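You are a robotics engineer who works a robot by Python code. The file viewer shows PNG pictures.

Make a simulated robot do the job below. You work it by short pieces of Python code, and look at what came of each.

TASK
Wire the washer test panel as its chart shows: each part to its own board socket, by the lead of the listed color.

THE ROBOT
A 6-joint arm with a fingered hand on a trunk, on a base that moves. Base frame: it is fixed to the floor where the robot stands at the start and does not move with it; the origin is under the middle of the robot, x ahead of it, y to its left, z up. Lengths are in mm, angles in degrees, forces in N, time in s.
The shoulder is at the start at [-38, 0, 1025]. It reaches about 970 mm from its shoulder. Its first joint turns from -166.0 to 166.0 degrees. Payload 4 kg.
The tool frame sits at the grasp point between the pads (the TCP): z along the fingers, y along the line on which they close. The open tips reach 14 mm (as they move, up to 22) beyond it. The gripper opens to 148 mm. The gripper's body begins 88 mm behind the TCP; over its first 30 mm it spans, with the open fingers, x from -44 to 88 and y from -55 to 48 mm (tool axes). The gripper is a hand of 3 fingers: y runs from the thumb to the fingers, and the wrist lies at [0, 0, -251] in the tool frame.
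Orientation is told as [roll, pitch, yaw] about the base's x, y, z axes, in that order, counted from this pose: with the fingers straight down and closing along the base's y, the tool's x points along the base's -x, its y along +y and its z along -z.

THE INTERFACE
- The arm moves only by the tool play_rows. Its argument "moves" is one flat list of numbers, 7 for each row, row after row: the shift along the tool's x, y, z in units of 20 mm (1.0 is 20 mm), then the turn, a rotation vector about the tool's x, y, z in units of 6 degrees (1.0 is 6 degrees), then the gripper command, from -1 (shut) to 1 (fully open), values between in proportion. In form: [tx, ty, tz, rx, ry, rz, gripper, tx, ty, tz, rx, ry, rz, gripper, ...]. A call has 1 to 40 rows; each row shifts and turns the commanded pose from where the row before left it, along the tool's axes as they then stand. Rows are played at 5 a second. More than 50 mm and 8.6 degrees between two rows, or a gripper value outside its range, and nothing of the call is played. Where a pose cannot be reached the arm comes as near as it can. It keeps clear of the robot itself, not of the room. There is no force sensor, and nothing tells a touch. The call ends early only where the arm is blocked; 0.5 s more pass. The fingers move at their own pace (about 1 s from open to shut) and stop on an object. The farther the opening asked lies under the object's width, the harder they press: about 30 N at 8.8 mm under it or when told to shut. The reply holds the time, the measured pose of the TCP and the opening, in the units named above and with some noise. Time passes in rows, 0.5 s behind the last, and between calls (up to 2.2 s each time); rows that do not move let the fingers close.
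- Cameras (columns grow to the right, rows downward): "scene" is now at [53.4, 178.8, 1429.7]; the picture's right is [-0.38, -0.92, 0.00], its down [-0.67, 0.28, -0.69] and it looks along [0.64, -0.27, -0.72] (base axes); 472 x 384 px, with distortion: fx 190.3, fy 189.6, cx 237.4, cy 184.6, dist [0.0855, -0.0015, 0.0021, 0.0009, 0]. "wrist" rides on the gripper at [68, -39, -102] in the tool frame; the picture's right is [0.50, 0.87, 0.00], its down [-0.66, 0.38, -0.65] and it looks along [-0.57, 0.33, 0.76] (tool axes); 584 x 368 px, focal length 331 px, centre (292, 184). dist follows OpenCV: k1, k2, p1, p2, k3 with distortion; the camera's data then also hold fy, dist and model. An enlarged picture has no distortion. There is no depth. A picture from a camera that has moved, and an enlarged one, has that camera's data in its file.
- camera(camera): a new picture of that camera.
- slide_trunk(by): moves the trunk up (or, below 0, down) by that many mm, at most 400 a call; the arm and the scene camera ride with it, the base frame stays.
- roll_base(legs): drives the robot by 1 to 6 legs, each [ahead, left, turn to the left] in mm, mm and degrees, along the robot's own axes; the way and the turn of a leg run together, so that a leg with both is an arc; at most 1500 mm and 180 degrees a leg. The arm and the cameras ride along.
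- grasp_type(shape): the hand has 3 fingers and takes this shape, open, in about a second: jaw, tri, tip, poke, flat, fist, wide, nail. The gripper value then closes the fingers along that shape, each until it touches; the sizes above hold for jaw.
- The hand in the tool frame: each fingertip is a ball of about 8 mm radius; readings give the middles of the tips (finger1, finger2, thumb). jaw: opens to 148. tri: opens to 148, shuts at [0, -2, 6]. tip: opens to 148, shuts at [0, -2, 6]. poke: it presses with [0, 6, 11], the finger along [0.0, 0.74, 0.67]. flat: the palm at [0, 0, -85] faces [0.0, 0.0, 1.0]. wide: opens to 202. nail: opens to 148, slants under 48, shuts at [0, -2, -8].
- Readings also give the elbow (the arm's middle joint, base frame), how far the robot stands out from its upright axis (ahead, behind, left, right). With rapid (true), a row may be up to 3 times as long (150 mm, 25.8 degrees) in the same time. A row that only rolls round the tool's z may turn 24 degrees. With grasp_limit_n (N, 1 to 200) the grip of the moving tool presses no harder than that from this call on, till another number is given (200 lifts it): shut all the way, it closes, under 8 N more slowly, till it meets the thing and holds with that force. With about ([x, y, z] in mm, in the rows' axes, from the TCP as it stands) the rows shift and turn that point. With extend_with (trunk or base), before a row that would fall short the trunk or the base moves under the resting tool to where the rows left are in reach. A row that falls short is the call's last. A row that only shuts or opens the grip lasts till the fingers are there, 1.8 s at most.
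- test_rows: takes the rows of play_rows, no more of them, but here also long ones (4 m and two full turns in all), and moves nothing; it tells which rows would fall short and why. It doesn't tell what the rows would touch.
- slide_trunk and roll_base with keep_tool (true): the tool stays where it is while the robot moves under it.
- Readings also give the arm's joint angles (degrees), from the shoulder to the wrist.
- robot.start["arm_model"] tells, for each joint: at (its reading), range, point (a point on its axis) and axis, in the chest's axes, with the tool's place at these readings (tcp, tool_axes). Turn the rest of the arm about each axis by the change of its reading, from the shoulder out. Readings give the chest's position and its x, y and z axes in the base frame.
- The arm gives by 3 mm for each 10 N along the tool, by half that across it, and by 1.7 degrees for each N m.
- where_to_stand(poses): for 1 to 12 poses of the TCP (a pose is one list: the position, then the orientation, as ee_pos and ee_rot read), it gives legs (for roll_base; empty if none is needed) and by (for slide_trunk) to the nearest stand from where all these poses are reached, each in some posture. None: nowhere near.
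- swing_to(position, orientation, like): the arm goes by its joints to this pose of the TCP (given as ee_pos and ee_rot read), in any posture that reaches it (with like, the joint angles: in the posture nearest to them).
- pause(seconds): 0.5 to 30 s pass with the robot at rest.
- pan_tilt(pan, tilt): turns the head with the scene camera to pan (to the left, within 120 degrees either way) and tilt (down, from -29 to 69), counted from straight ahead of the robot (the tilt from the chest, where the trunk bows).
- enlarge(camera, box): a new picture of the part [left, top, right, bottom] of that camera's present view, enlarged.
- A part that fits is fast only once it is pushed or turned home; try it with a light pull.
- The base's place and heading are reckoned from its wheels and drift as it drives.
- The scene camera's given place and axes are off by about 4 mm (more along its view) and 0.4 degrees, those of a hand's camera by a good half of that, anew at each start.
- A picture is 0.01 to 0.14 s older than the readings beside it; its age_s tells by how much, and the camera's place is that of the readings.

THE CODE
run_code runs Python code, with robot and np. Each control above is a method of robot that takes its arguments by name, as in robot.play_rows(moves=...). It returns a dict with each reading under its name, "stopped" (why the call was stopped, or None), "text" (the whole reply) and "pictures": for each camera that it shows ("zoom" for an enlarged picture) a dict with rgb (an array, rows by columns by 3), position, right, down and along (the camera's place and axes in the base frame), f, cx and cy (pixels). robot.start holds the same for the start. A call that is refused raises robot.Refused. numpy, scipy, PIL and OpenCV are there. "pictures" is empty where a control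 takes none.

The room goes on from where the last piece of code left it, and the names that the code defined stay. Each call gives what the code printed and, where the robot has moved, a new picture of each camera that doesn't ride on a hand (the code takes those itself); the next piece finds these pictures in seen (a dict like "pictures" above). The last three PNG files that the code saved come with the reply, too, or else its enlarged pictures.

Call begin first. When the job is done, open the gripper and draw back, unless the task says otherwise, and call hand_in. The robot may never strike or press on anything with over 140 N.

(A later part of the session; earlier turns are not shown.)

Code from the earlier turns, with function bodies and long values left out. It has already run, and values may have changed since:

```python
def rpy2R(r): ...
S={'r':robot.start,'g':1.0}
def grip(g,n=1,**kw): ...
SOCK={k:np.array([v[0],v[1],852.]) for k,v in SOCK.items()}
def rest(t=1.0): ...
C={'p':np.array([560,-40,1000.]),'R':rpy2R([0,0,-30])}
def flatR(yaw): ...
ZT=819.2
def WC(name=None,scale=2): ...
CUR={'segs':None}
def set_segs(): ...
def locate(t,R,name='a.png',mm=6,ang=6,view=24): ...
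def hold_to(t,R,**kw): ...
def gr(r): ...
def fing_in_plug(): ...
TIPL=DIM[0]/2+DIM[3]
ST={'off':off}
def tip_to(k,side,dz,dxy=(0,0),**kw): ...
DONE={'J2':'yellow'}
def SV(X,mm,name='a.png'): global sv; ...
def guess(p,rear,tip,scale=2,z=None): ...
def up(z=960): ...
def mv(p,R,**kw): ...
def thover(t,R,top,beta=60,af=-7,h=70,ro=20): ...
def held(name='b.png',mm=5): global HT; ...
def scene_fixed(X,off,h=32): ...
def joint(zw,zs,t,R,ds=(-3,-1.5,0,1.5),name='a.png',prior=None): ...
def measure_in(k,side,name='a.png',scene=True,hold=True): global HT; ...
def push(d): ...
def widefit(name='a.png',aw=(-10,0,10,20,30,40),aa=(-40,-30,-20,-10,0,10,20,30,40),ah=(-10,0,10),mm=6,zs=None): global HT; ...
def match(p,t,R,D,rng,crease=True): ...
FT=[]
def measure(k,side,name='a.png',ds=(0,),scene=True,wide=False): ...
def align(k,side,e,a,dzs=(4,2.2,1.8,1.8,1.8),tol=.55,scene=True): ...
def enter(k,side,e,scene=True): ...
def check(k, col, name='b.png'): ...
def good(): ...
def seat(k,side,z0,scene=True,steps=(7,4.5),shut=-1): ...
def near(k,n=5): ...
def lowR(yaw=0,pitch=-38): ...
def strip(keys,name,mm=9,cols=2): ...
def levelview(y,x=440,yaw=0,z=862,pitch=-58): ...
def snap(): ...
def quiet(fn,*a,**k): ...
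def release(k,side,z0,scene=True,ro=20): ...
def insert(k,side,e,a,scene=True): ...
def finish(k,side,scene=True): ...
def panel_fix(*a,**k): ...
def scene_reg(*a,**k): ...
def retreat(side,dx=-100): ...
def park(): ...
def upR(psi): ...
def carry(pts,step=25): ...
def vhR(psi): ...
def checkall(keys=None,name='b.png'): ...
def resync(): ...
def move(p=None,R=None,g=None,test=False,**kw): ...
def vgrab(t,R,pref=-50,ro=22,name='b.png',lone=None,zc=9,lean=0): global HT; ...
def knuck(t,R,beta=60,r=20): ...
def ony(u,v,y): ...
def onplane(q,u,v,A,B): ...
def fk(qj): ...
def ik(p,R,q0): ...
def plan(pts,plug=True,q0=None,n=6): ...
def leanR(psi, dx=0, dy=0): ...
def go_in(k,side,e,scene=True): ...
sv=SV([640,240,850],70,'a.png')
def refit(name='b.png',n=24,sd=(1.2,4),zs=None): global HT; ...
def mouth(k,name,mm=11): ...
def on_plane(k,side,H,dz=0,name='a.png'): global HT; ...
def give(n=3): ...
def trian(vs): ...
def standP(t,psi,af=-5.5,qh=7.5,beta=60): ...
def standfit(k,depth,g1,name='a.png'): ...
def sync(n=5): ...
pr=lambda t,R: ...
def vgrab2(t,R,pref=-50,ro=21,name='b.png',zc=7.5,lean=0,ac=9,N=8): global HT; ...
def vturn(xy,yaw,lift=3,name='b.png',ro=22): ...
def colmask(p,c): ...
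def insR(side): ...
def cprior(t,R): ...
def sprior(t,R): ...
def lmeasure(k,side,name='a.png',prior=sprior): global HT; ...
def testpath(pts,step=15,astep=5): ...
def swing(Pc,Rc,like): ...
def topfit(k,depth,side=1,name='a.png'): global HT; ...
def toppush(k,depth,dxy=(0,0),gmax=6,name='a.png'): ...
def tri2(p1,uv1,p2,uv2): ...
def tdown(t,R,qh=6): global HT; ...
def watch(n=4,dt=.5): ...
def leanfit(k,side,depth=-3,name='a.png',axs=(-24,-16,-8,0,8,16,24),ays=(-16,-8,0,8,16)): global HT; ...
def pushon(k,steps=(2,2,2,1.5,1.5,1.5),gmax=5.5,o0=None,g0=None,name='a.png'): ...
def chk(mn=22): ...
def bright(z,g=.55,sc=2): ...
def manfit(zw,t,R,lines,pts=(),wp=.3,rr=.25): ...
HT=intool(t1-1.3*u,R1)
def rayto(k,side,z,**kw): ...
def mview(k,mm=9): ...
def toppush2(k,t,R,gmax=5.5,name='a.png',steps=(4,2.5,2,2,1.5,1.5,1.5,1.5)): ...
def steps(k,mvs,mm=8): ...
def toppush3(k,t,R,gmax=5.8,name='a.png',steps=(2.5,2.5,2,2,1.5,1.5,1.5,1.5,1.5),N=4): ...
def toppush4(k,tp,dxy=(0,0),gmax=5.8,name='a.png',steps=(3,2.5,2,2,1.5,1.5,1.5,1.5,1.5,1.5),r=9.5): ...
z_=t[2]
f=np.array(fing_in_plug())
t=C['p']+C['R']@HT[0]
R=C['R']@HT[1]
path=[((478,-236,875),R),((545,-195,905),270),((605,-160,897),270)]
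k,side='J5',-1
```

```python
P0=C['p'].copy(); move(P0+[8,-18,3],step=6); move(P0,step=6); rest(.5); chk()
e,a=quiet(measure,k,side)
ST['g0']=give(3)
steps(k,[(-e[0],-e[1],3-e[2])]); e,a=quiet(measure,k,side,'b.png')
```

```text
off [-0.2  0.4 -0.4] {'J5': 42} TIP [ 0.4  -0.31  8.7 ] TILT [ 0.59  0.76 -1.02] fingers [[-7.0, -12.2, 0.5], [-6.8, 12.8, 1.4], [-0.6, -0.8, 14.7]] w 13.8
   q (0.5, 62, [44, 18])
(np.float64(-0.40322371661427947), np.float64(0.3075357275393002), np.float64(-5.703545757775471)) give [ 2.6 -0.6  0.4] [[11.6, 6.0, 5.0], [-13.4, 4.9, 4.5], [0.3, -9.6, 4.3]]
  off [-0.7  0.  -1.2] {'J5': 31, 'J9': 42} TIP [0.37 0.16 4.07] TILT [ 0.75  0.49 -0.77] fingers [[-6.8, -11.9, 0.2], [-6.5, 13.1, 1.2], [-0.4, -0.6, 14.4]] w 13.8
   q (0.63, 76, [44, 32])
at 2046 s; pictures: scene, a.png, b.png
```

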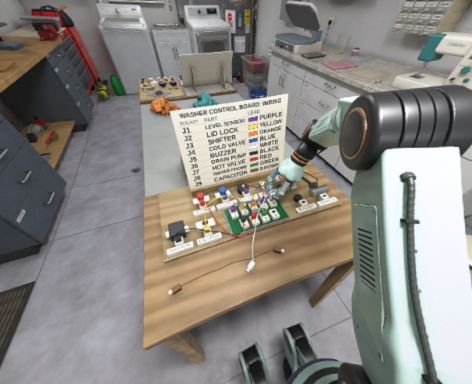

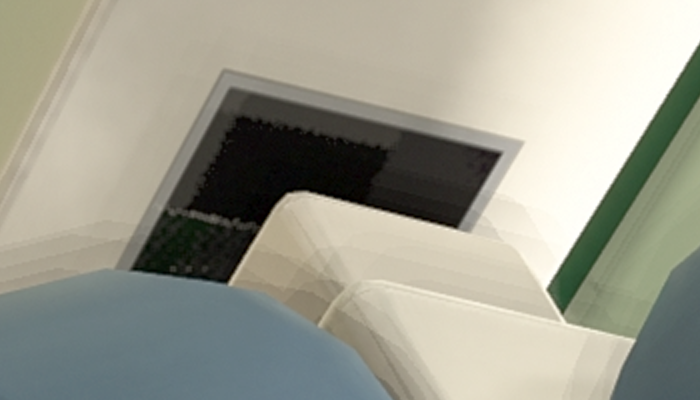

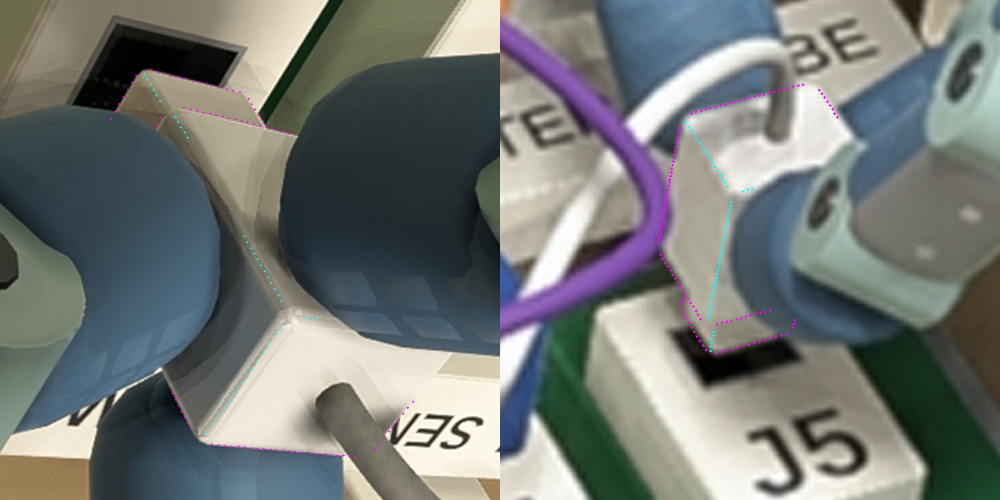

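```python
steps(k,[(-.4,-.3,-2.8)]); e,a=quiet(measure,k,side,'b.png')
```

```text
(-0.4, -0.3, -2.8) give [ 2.7  0.6 -0.2] [[11.6, 6.0, 5.0], [-13.4, 4.9, 4.5], [0.3, -9.6, 4.3]]
  off [-0.9  0.2 -1. ] {'J5': 23, 'J9': 51} TIP [ 0.31 -0.18  0.95] TILT [ 0.68  0.51 -0.83] fingers [[-6.9, -12.1, 0.3], [-6.6, 13.0, 1.3], [-0.5, -0.7, 14.5]] w 13.8
   q (0.52, 64, [39, 25])
at 2047 s; pictures: scene, a.png, b.png
```

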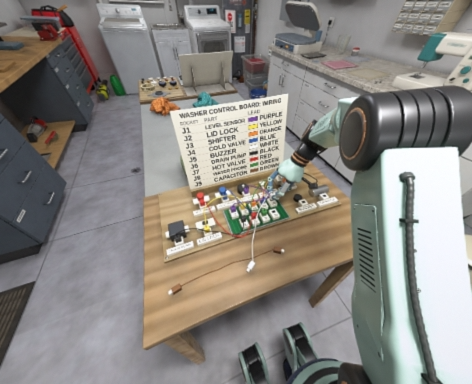

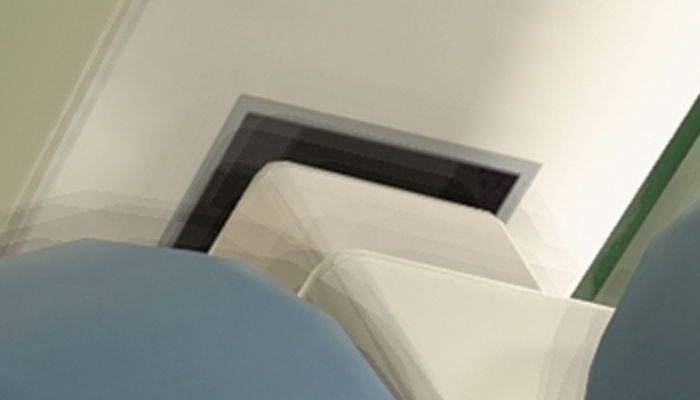

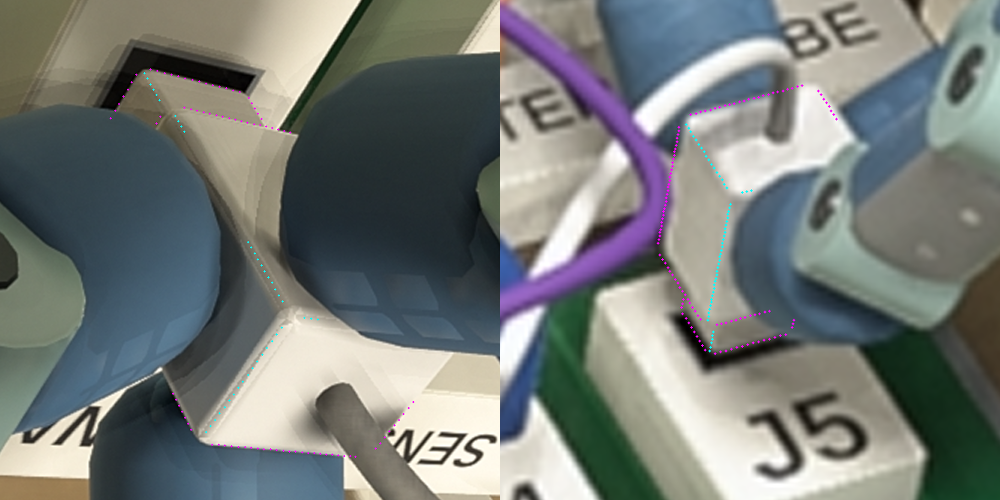

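```python
steps(k,[(-.25,0,-1.2),(.1,.2,-1.2)]); e,a=quiet(measure,k,side,'b.png')
```

```text
(-0.25, 0, -1.2) give [1.5 2.  1.1] [[11.6, 6.0, 5.0], [-13.4, 4.9, 4.5], [0.3, -9.6, 4.3]]
(0.1, 0.2, -1.2) give [2.  1.7 0.3] [[11.6, 6.0, 5.0], [-13.4, 4.9, 4.5], [0.3, -9.6, 4.3]]
  off [-0.4 -0.4 -0.1] {'J9': 56} TIP [ 0.55 -0.11 -1.62] TILT [ 0.66 -2.37 -2.22] fingers [[-6.8, -11.6, -0.1], [-5.2, 13.4, 0.3], [0.1, -0.2, 13.9]] w 13.7
   q (0.84, 76, [31, 45])
at 2051 s; pictures: scene, a.png, b.png
```

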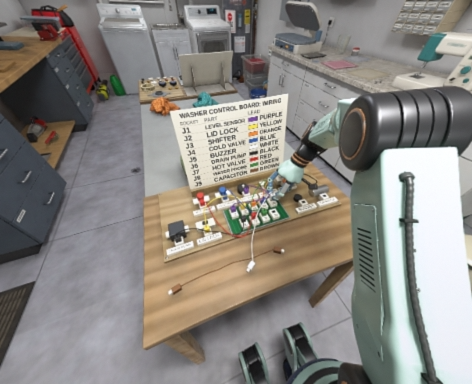

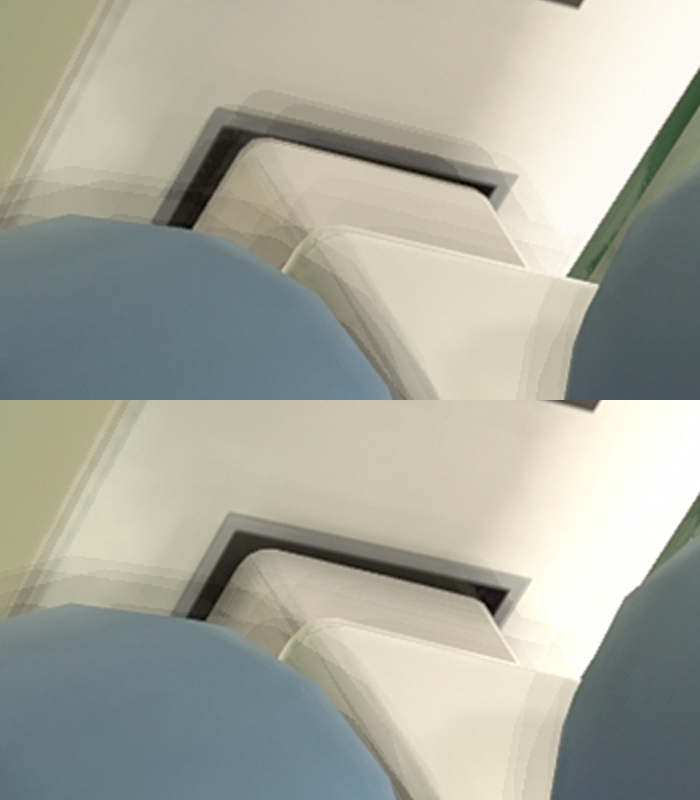

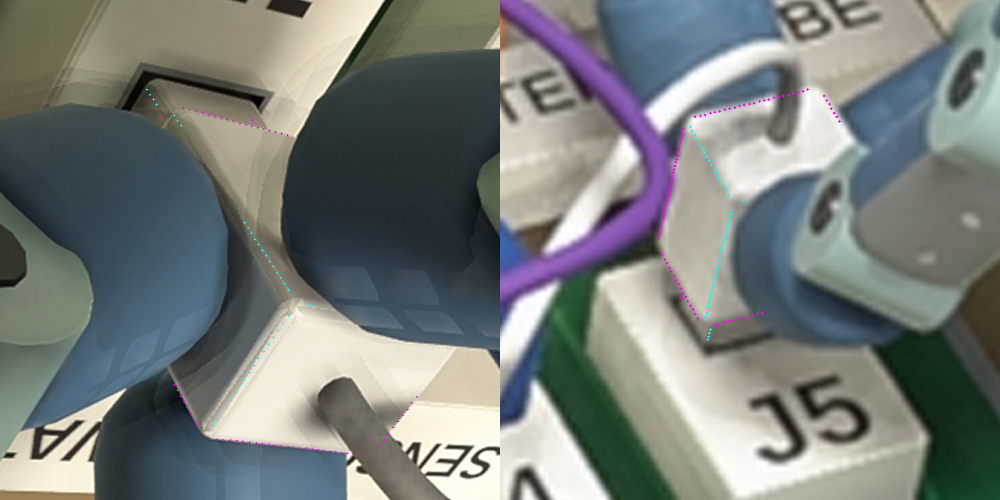

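```python
steps(k,[(.8,.3,-2.0),(0,.7,-2.0)]); e,a=quiet(measure,k,side,'b.png')
```

```text
(0.8, 0.3, -2.0) give [1.3 0.1 0.2] [[11.6, 6.0, 5.0], [-13.4, 4.9, 4.5], [0.3, -9.6, 4.3]]
(0, 0.7, -2.0) give [ 0.2 -0.8  1.2] [[11.6, 6.0, 5.0], [-13.2, 5.8, 4.8], [0.2, -8.9, 2.8]]
  off [-0.2  0.3 -1. ] {'J9': 56} TIP [ 0.62 -0.07 -3.53] TILT [ 0.09 -1.74 -1.8 ] fingers [[-5.4, -11.4, -0.1], [-4.2, 13.4, -0.5], [-0.1, 0.1, 13.9]] w 13.8
   q (0.77, 68, [30, 38])
at 2054 s; pictures: scene, a.png, b.png
```

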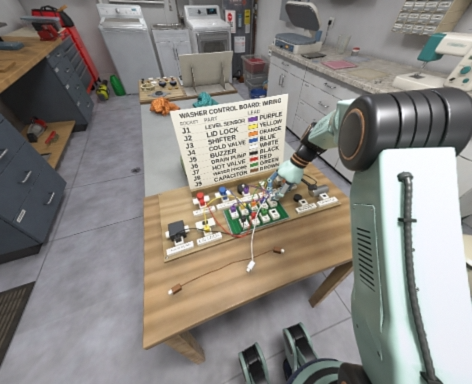

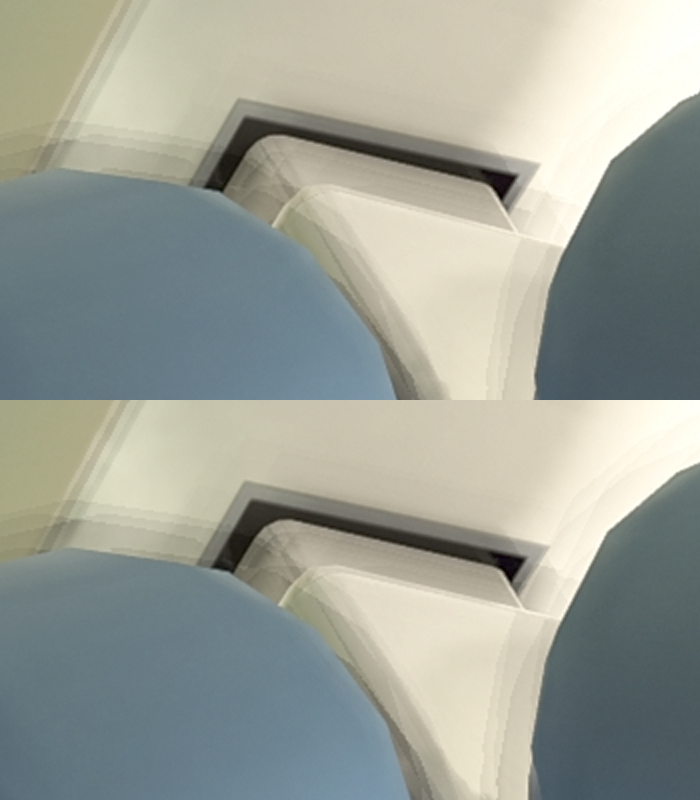

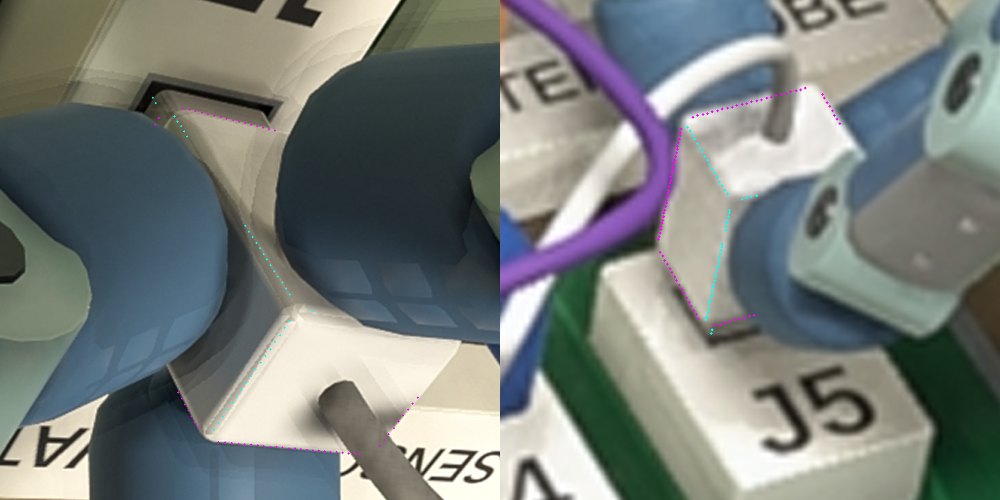

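```python
grip(-0.91,grasp_limit_n=10); rest(.5)
steps(k,[(.4,.1,-1.5),(0,.3,-1.5)]); e,a=quiet(measure,k,side,'b.png')
```

```text
(0.4, 0.1, -1.5) give [0.4 0.  1.4] [[11.8, 5.0, 5.1], [-12.1, 5.5, 5.9], [0.2, -8.9, 2.8]]
(0, 0.3, -1.5) give [ 0.7 -0.1  2.7] [[11.8, 5.0, 5.1], [-11.9, 4.3, 3.9], [0.2, -8.9, 2.8]]
  off [-0.6  0.7 -2.7] {'J9': 56} TIP [ 0.7 -0.1 -3.9] TILT [ 0.4  -0.67 -1.88] fingers [[-3.8, -11.4, 0.6], [-3.8, 12.3, 1.1], [0.7, 0.4, 13.7]] w 14.3
   q (0.68, 60, [30, 30])
at 2058 s; pictures: scene, a.png, b.png
```

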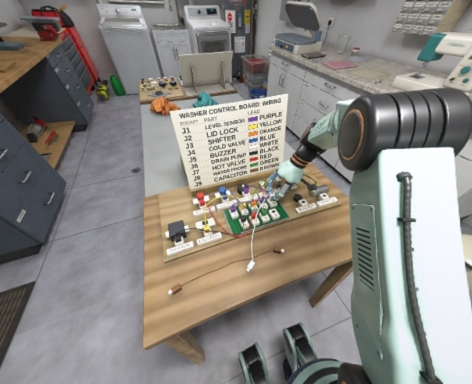

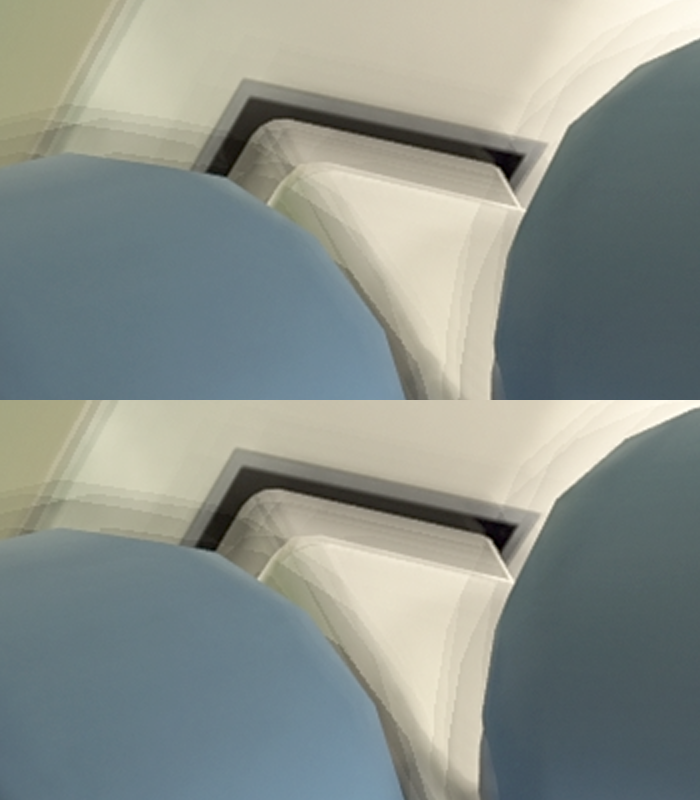

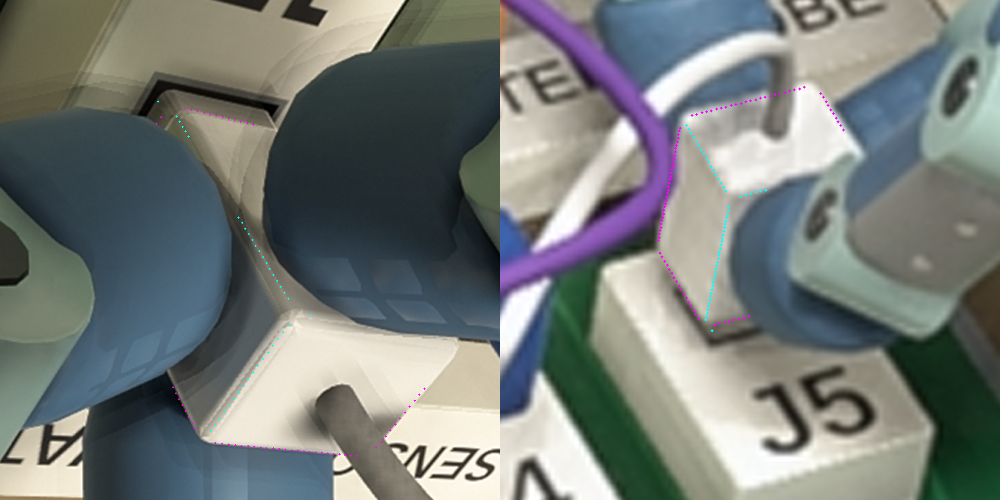

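```python
steps(k,[(-.2,.2,-1.6)]); e,a=quiet(measure,k,side,'b.png')
move(C['p']+[0,-.7,2.4],n=2); grip(gr(17),grasp_limit_n=200); grip(gr(21)); rest(.5); print(S['r']['fingertips'],give(2)-ST['g0'])
ST['off']=np.array([-.4,0,-.4]); t,R=leanfit(k,-1,depth=-4,name='c.png',axs=(-5,0,5),ays=(-5,0,5))
```

```text
(-0.2, 0.2, -1.6) give [ 1.4 -0.2  2.5] [[11.8, 5.0, 5.1], [-11.9, 4.3, 3.9], [-0.1, -8.0, 2.6]]
  off [-0.4  1.4 -2.3] {'J9': 56} TIP [-1.07 -0.36 -4.73] TILT [-0.4   2.23 -1.61] fingers [[-2.1, -11.2, 1.1], [-3.3, 12.5, 1.7], [1.4, 1.1, 13.5]] w 14.3
   q (0.66, 59, [28, 31])
[[18.0, 11.0, 6.0], [-17.9, 10.7, 5.9], [0.2, -20.7, 6.2]] [ 1.3  0.3 -0.2]
tip [ 0.81  0.97 -5.69] tilt [-0.7   0.72  0.11] (0.95, 69, [69]) centre [ 1.08  1.23 15.41]
at 2064 s; pictures: scene, a.png, b.png, c.png
```

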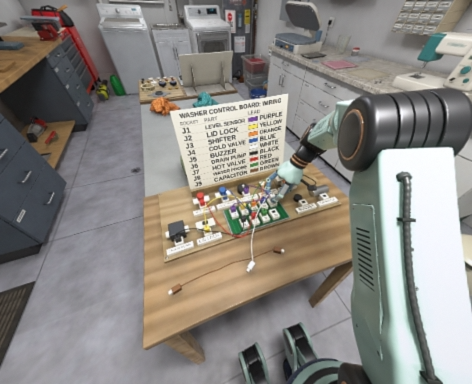

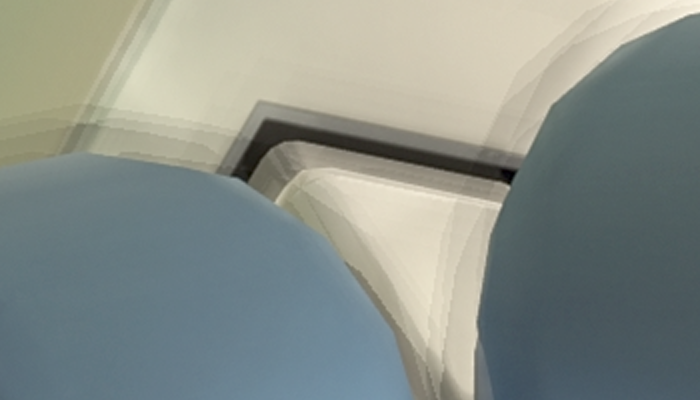

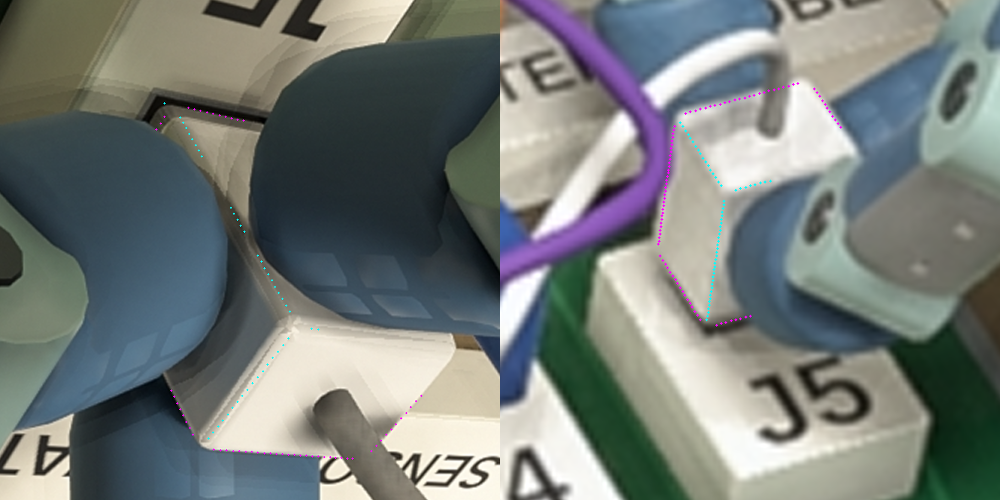

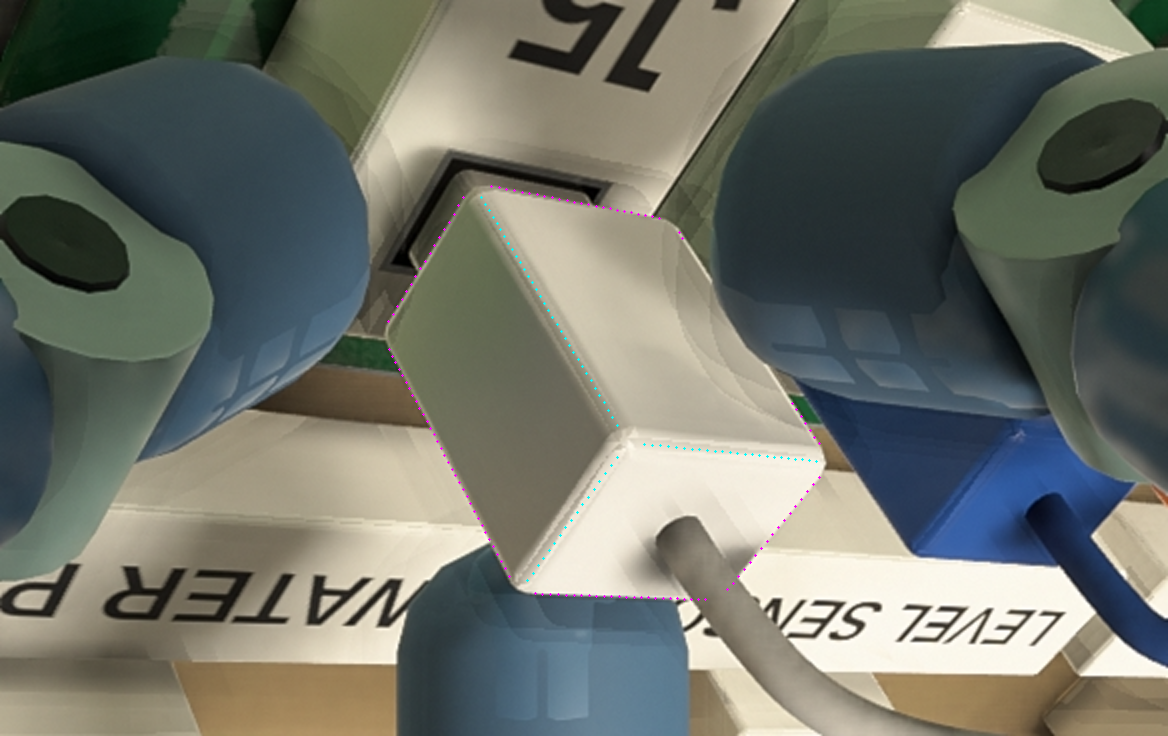

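```python
move(C['p']+[0,-1,13],step=5); move(C['p']+[0,0,12],step=7)
top=SOCK[k][2]+TIPL+12.05-4.7
Rv=rpy2R([0,0,0]); mv([SOCK[k][0],SOCK[k][1],top+26],Rv,step=6,astep=4); rest(.5)
set_segs(); CUR['plug']=(SOCK[k]+[0,0,TIPL-5],insR(-1)); ST['off']=panel_fix([j for j in near(k,9) if j!=k],np.zeros(3),ref=k)
t,R=leanfit(k,-1,depth=-4.7,axs=(-8,0,8),ays=(-8,0,8)); WC('b.png')
```

```text
off [0.4 0.1 0.1] {'J9': 56} tip [ 0.33  0.68 -5.85] tilt [-0.15  0.73 -0.11] (0.95, 76, [76]) centre [ 0.6   0.73 15.25]
at 2067 s; pictures: scene, a.png, b.png
```

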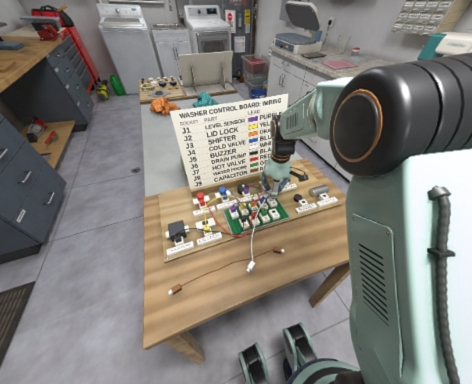

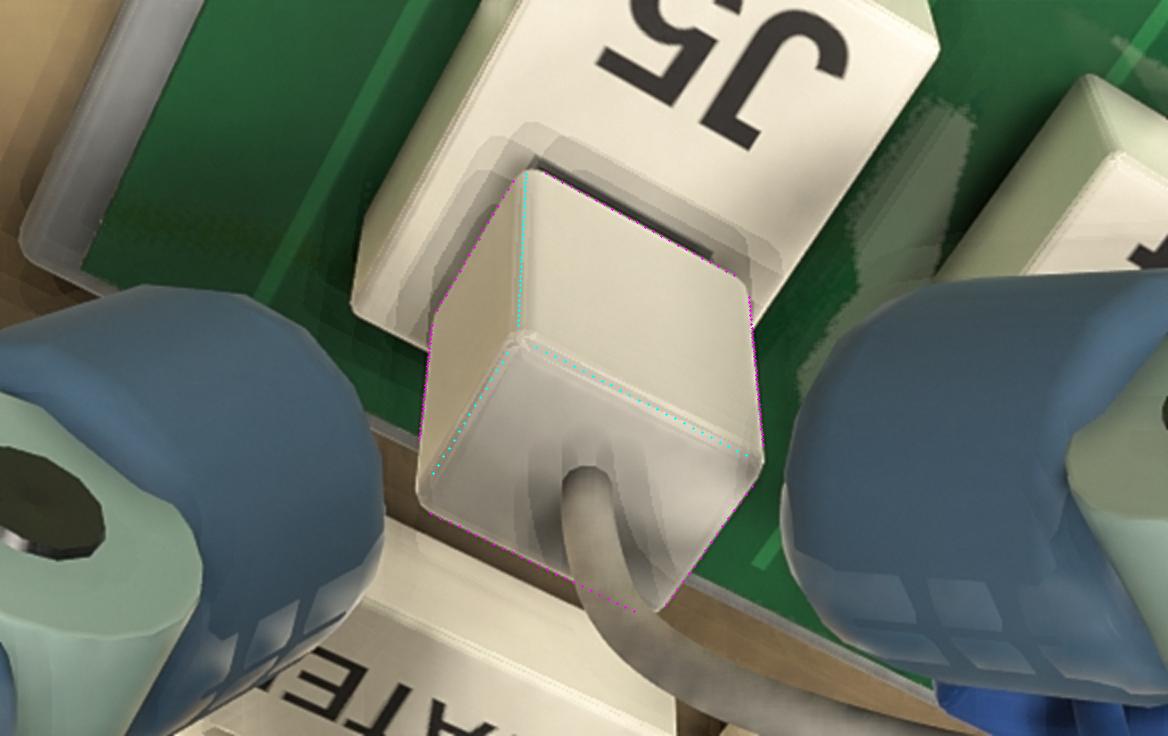

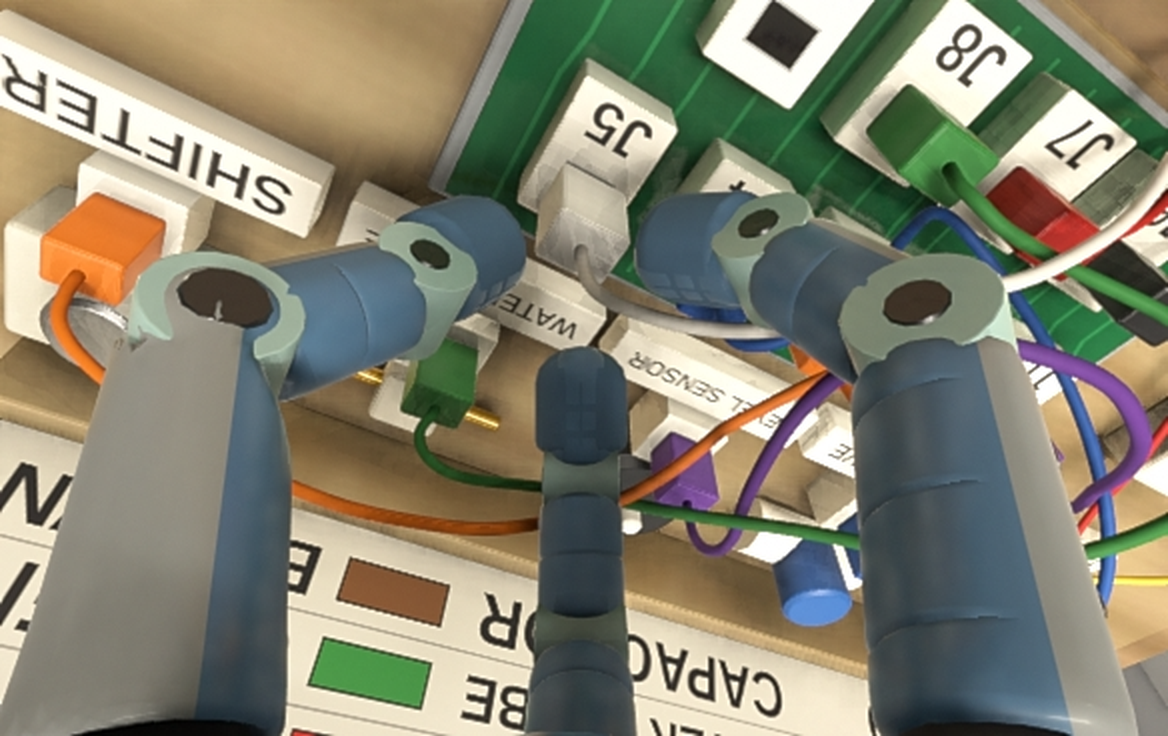

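```python
tp=t-R[:,0]*12.05
toppush4(k,tp+[-.3,1.0,1.0],dxy=(-.3,-1.0),r=10.2)
t,R=leanfit(k,-1,depth=-9.3,name='b.png',axs=(-4,0,4),ays=(-2,0,2))
```

```text
[[6.9, 5.2, 4.6], [-7.3, 3.9, 4.4], [0.3, -9.2, 4.7]]
cmd 896.2 give [ 0.1 -0.1 -0.1] depth~-6.0 [[6.2, 4.3, 4.7], [-7.3, 3.9, 4.4], [0.3, -9.2, 4.7]]
cmd 893.7 give [ 0.4 -2.1  1.4] depth~-7.0 [[6.7, 4.9, 3.5], [-6.1, 3.8, 4.0], [0.3, -9.2, 4.7]]
cmd 891.7 give [0.1 0.6 3.7] depth~-6.7 [[6.7, 4.9, 3.5], [-6.1, 3.8, 4.0], [0.3, -9.2, 4.7]]
cmd 889.7 give [ 0.3 -1.7  4. ] depth~-8.4 [[6.7, 4.9, 3.5], [-6.1, 3.8, 4.0], [0.3, -9.2, 4.7]]
cmd 888.2 give [ 0.6 -1.6  4.3] depth~-9.6 [[6.7, 4.9, 3.5], [-6.1, 3.8, 4.0], [0.3, -9.2, 4.7]]
cmd 886.7 give [ 0.7 -1.   5.3] depth~-10.1 [[7.4, 3.4, 3.6], [-6.1, 3.8, 4.0], [0.3, -9.2, 4.7]]
cmd 885.2 give [ 0.4 -1.8  5.9] depth~-11.0 [[7.4, 3.4, 3.6], [-6.1, 3.8, 4.0], [0.3, -9.2, 4.7]]
[[17.8, 10.0, 6.5], [-18.6, 11.0, 6.1], [0.3, -20.9, 6.6]]
tip [-0.65  0.19 -9.56] tilt [-0.5  -1.3   0.47] (0.94, 72, [72]) centre [-1.13  0.37 11.53]
at 2087 s; pictures: scene, a.png, b.png
```

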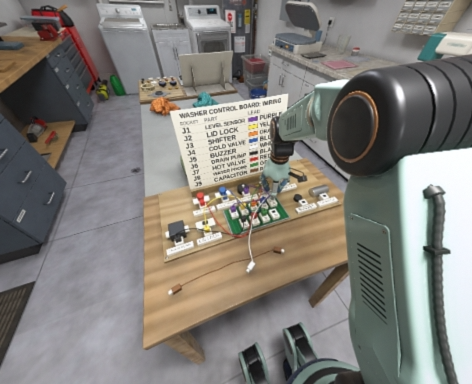

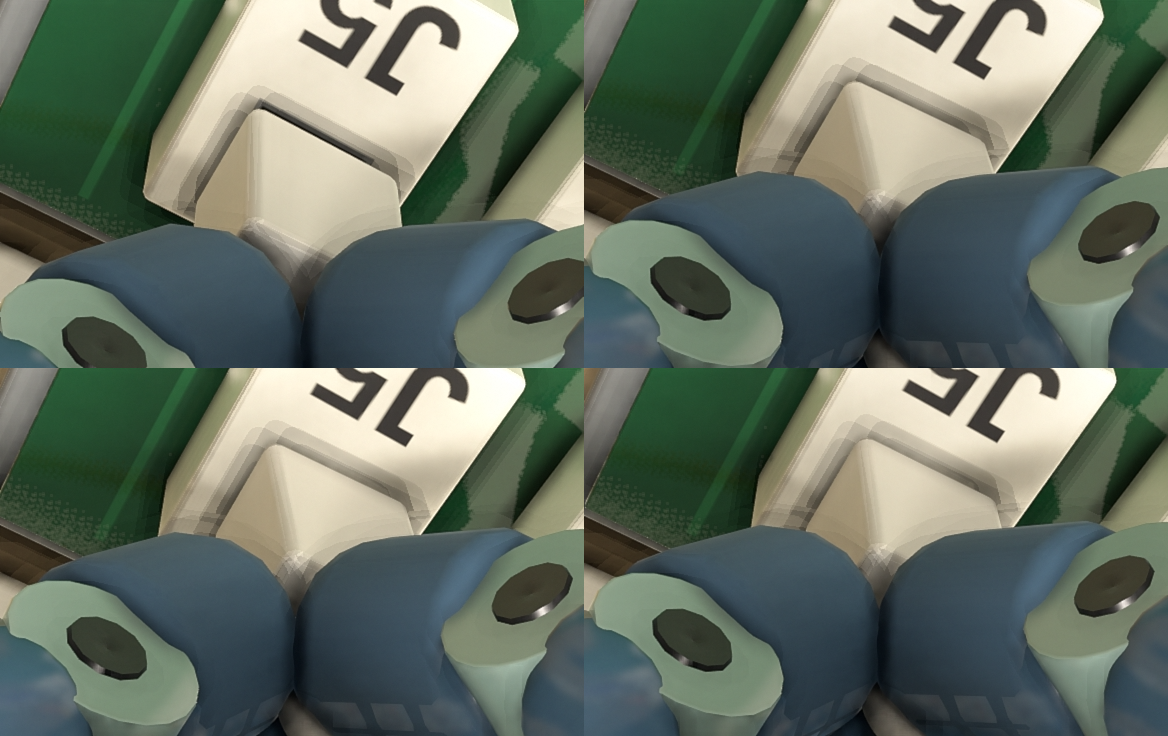

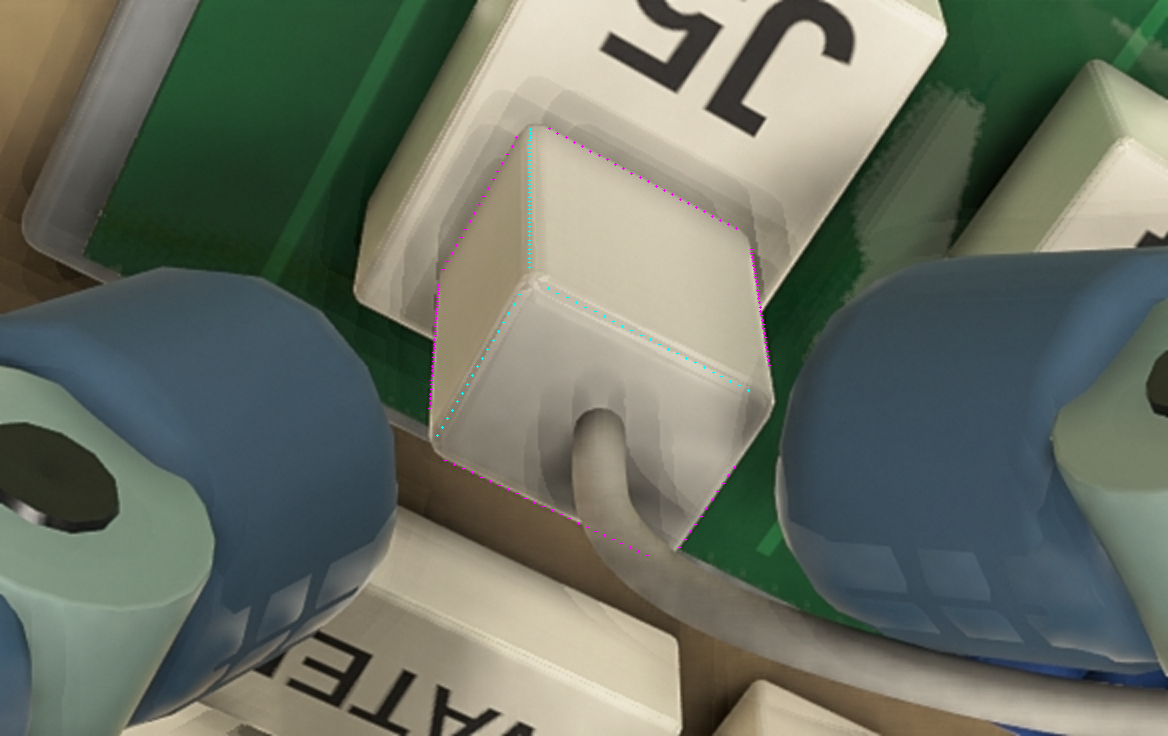

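```python
DONE['J5']='white'
move(C['p']+[0,-4,35],step=10); move(C['p']+[0,-10,70],step=20)
k='probe'; ST['col']='green'; top=SOCK[k][2]+33.15-9
mv([SOCK[k][0],SOCK[k][1]-5,1010],Rv,step=20); mv([SOCK[k][0],SOCK[k][1],top+30],Rv,step=12); rest(.5); sync(4)
ST['off']=np.zeros(3); t,R=leanfit(k,-1,depth=-9.3,name='a.png',axs=(-4,0,4),ays=(-2,0,2)); WC('b.png')
```

```text
sync [-0.2  1.3  0.8] [ 0.1 -0.2  0. ]
tip [  0.45   1.22 -10.68] tilt [-3.4   0.26  0.05] (0.77, 43, [43]) centre [ 0.55  2.47 10.38]
at 2095 s; pictures: scene, a.png, b.png
```

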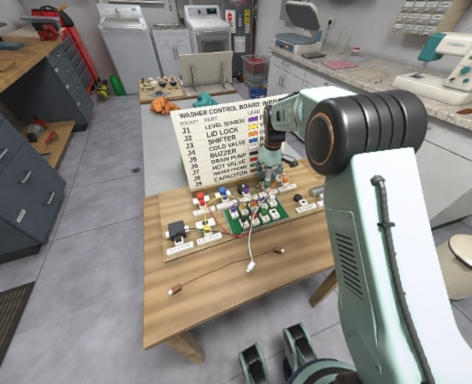

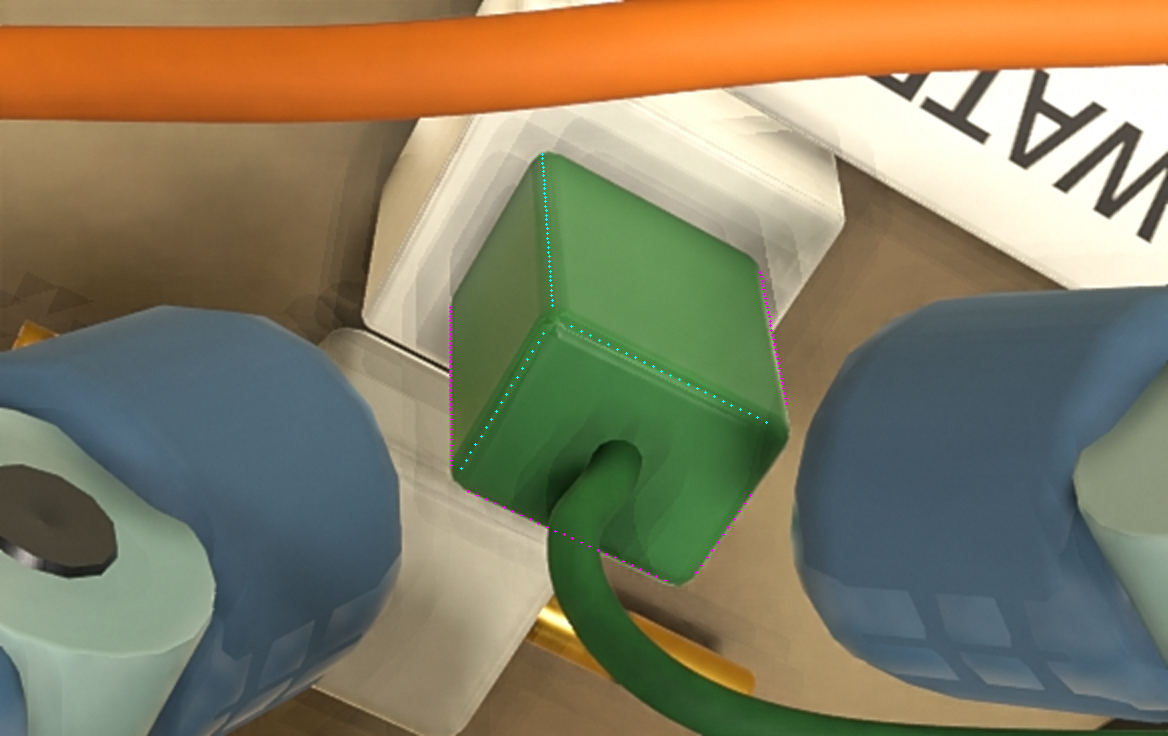

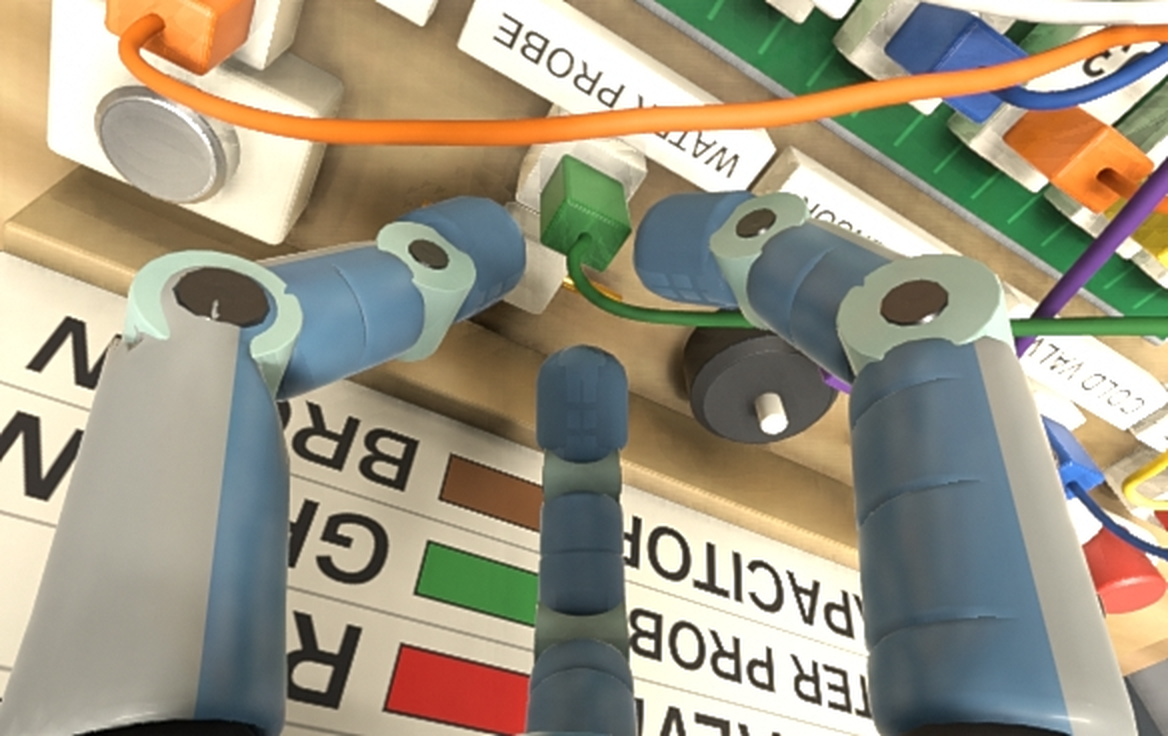

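```python
tp=t-R[:,0]*12.05; print(tp-SOCK[k])
toppush4(k,tp+[-.6,.6,1.6],dxy=(0,-2.0),r=10.2,steps=(4,1.5,1.5,1.5,1.5,1.5,1.5),gmax=6)
t,R=leanfit(k,-1,depth=-9.3,name='b.png',axs=(-4,0,4),ays=(-2,0,2))
```

```text
[ 0.6   3.18 22.41]
[[6.7, 3.8, 4.8], [-7.5, 4.3, 6.0], [0.2, -10.7, 4.2]]
cmd 890.8 give [-1.7  0.   2.4] depth~-8.7 [[6.7, 3.8, 4.8], [-7.5, 4.3, 6.0], [0.0, -10.4, 4.8]]
cmd 889.3 give [-1.4  0.9  3.7] depth~-8.9 [[6.7, 3.8, 4.8], [-7.5, 4.3, 6.0], [0.0, -10.4, 4.8]]
cmd 887.8 give [-2.5 -0.7  5. ] depth~-9.1 [[6.8, 2.9, 3.5], [-7.5, 4.3, 6.0], [0.0, -10.4, 4.8]]
cmd 886.3 give [-2.5 -0.8  6.4] depth~-9.2 [[6.8, 2.9, 3.5], [-7.5, 4.3, 6.0], [0.0, -10.4, 4.8]]
[[18.0, 10.0, 6.1], [-18.0, 10.4, 6.2], [-0.1, -21.7, 6.4]]
tip [  0.94   0.64 -10.84] tilt [-4.15  1.24  0.15] (0.78, 45, [45]) centre [ 1.4   2.17 10.2 ]
at 2110 s; pictures: scene, a.png, b.png
```

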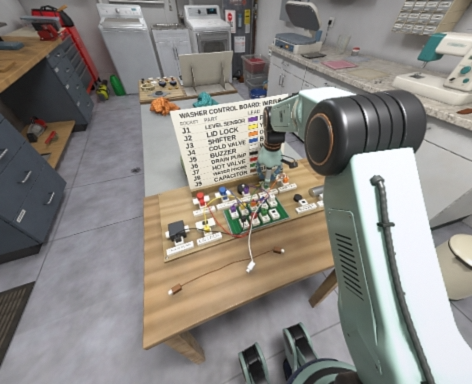

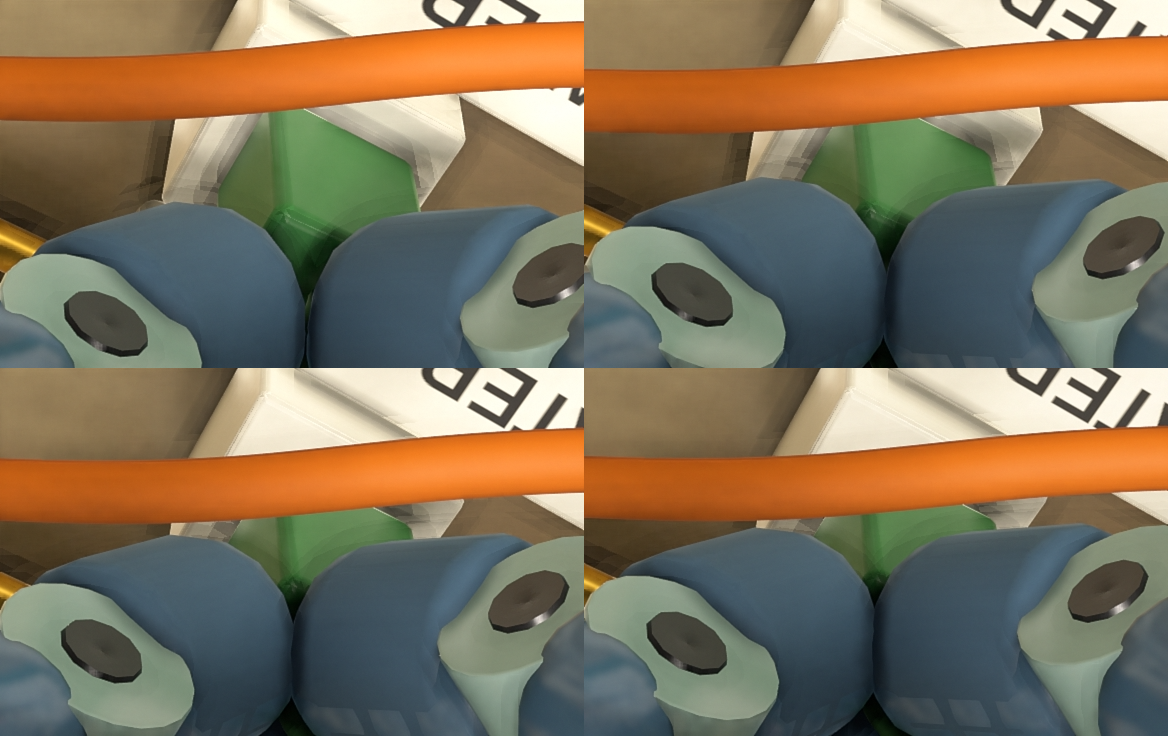

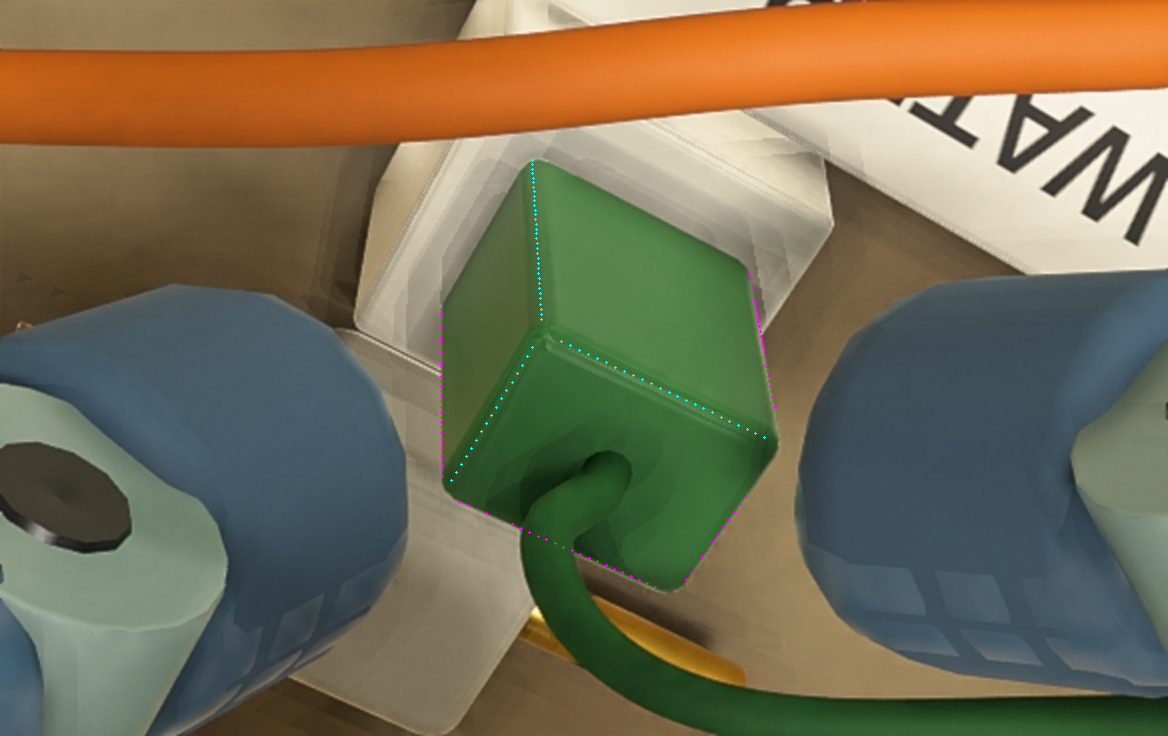

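```python
move(C['p']+[0,-3,40],step=10); mv([700,-170,1040],Rv,step=25); park(); ST['col']='white'
SV([540,0,850],170,'a.png')
```

```text
at 2115 s; pictures: scene, a.png
```

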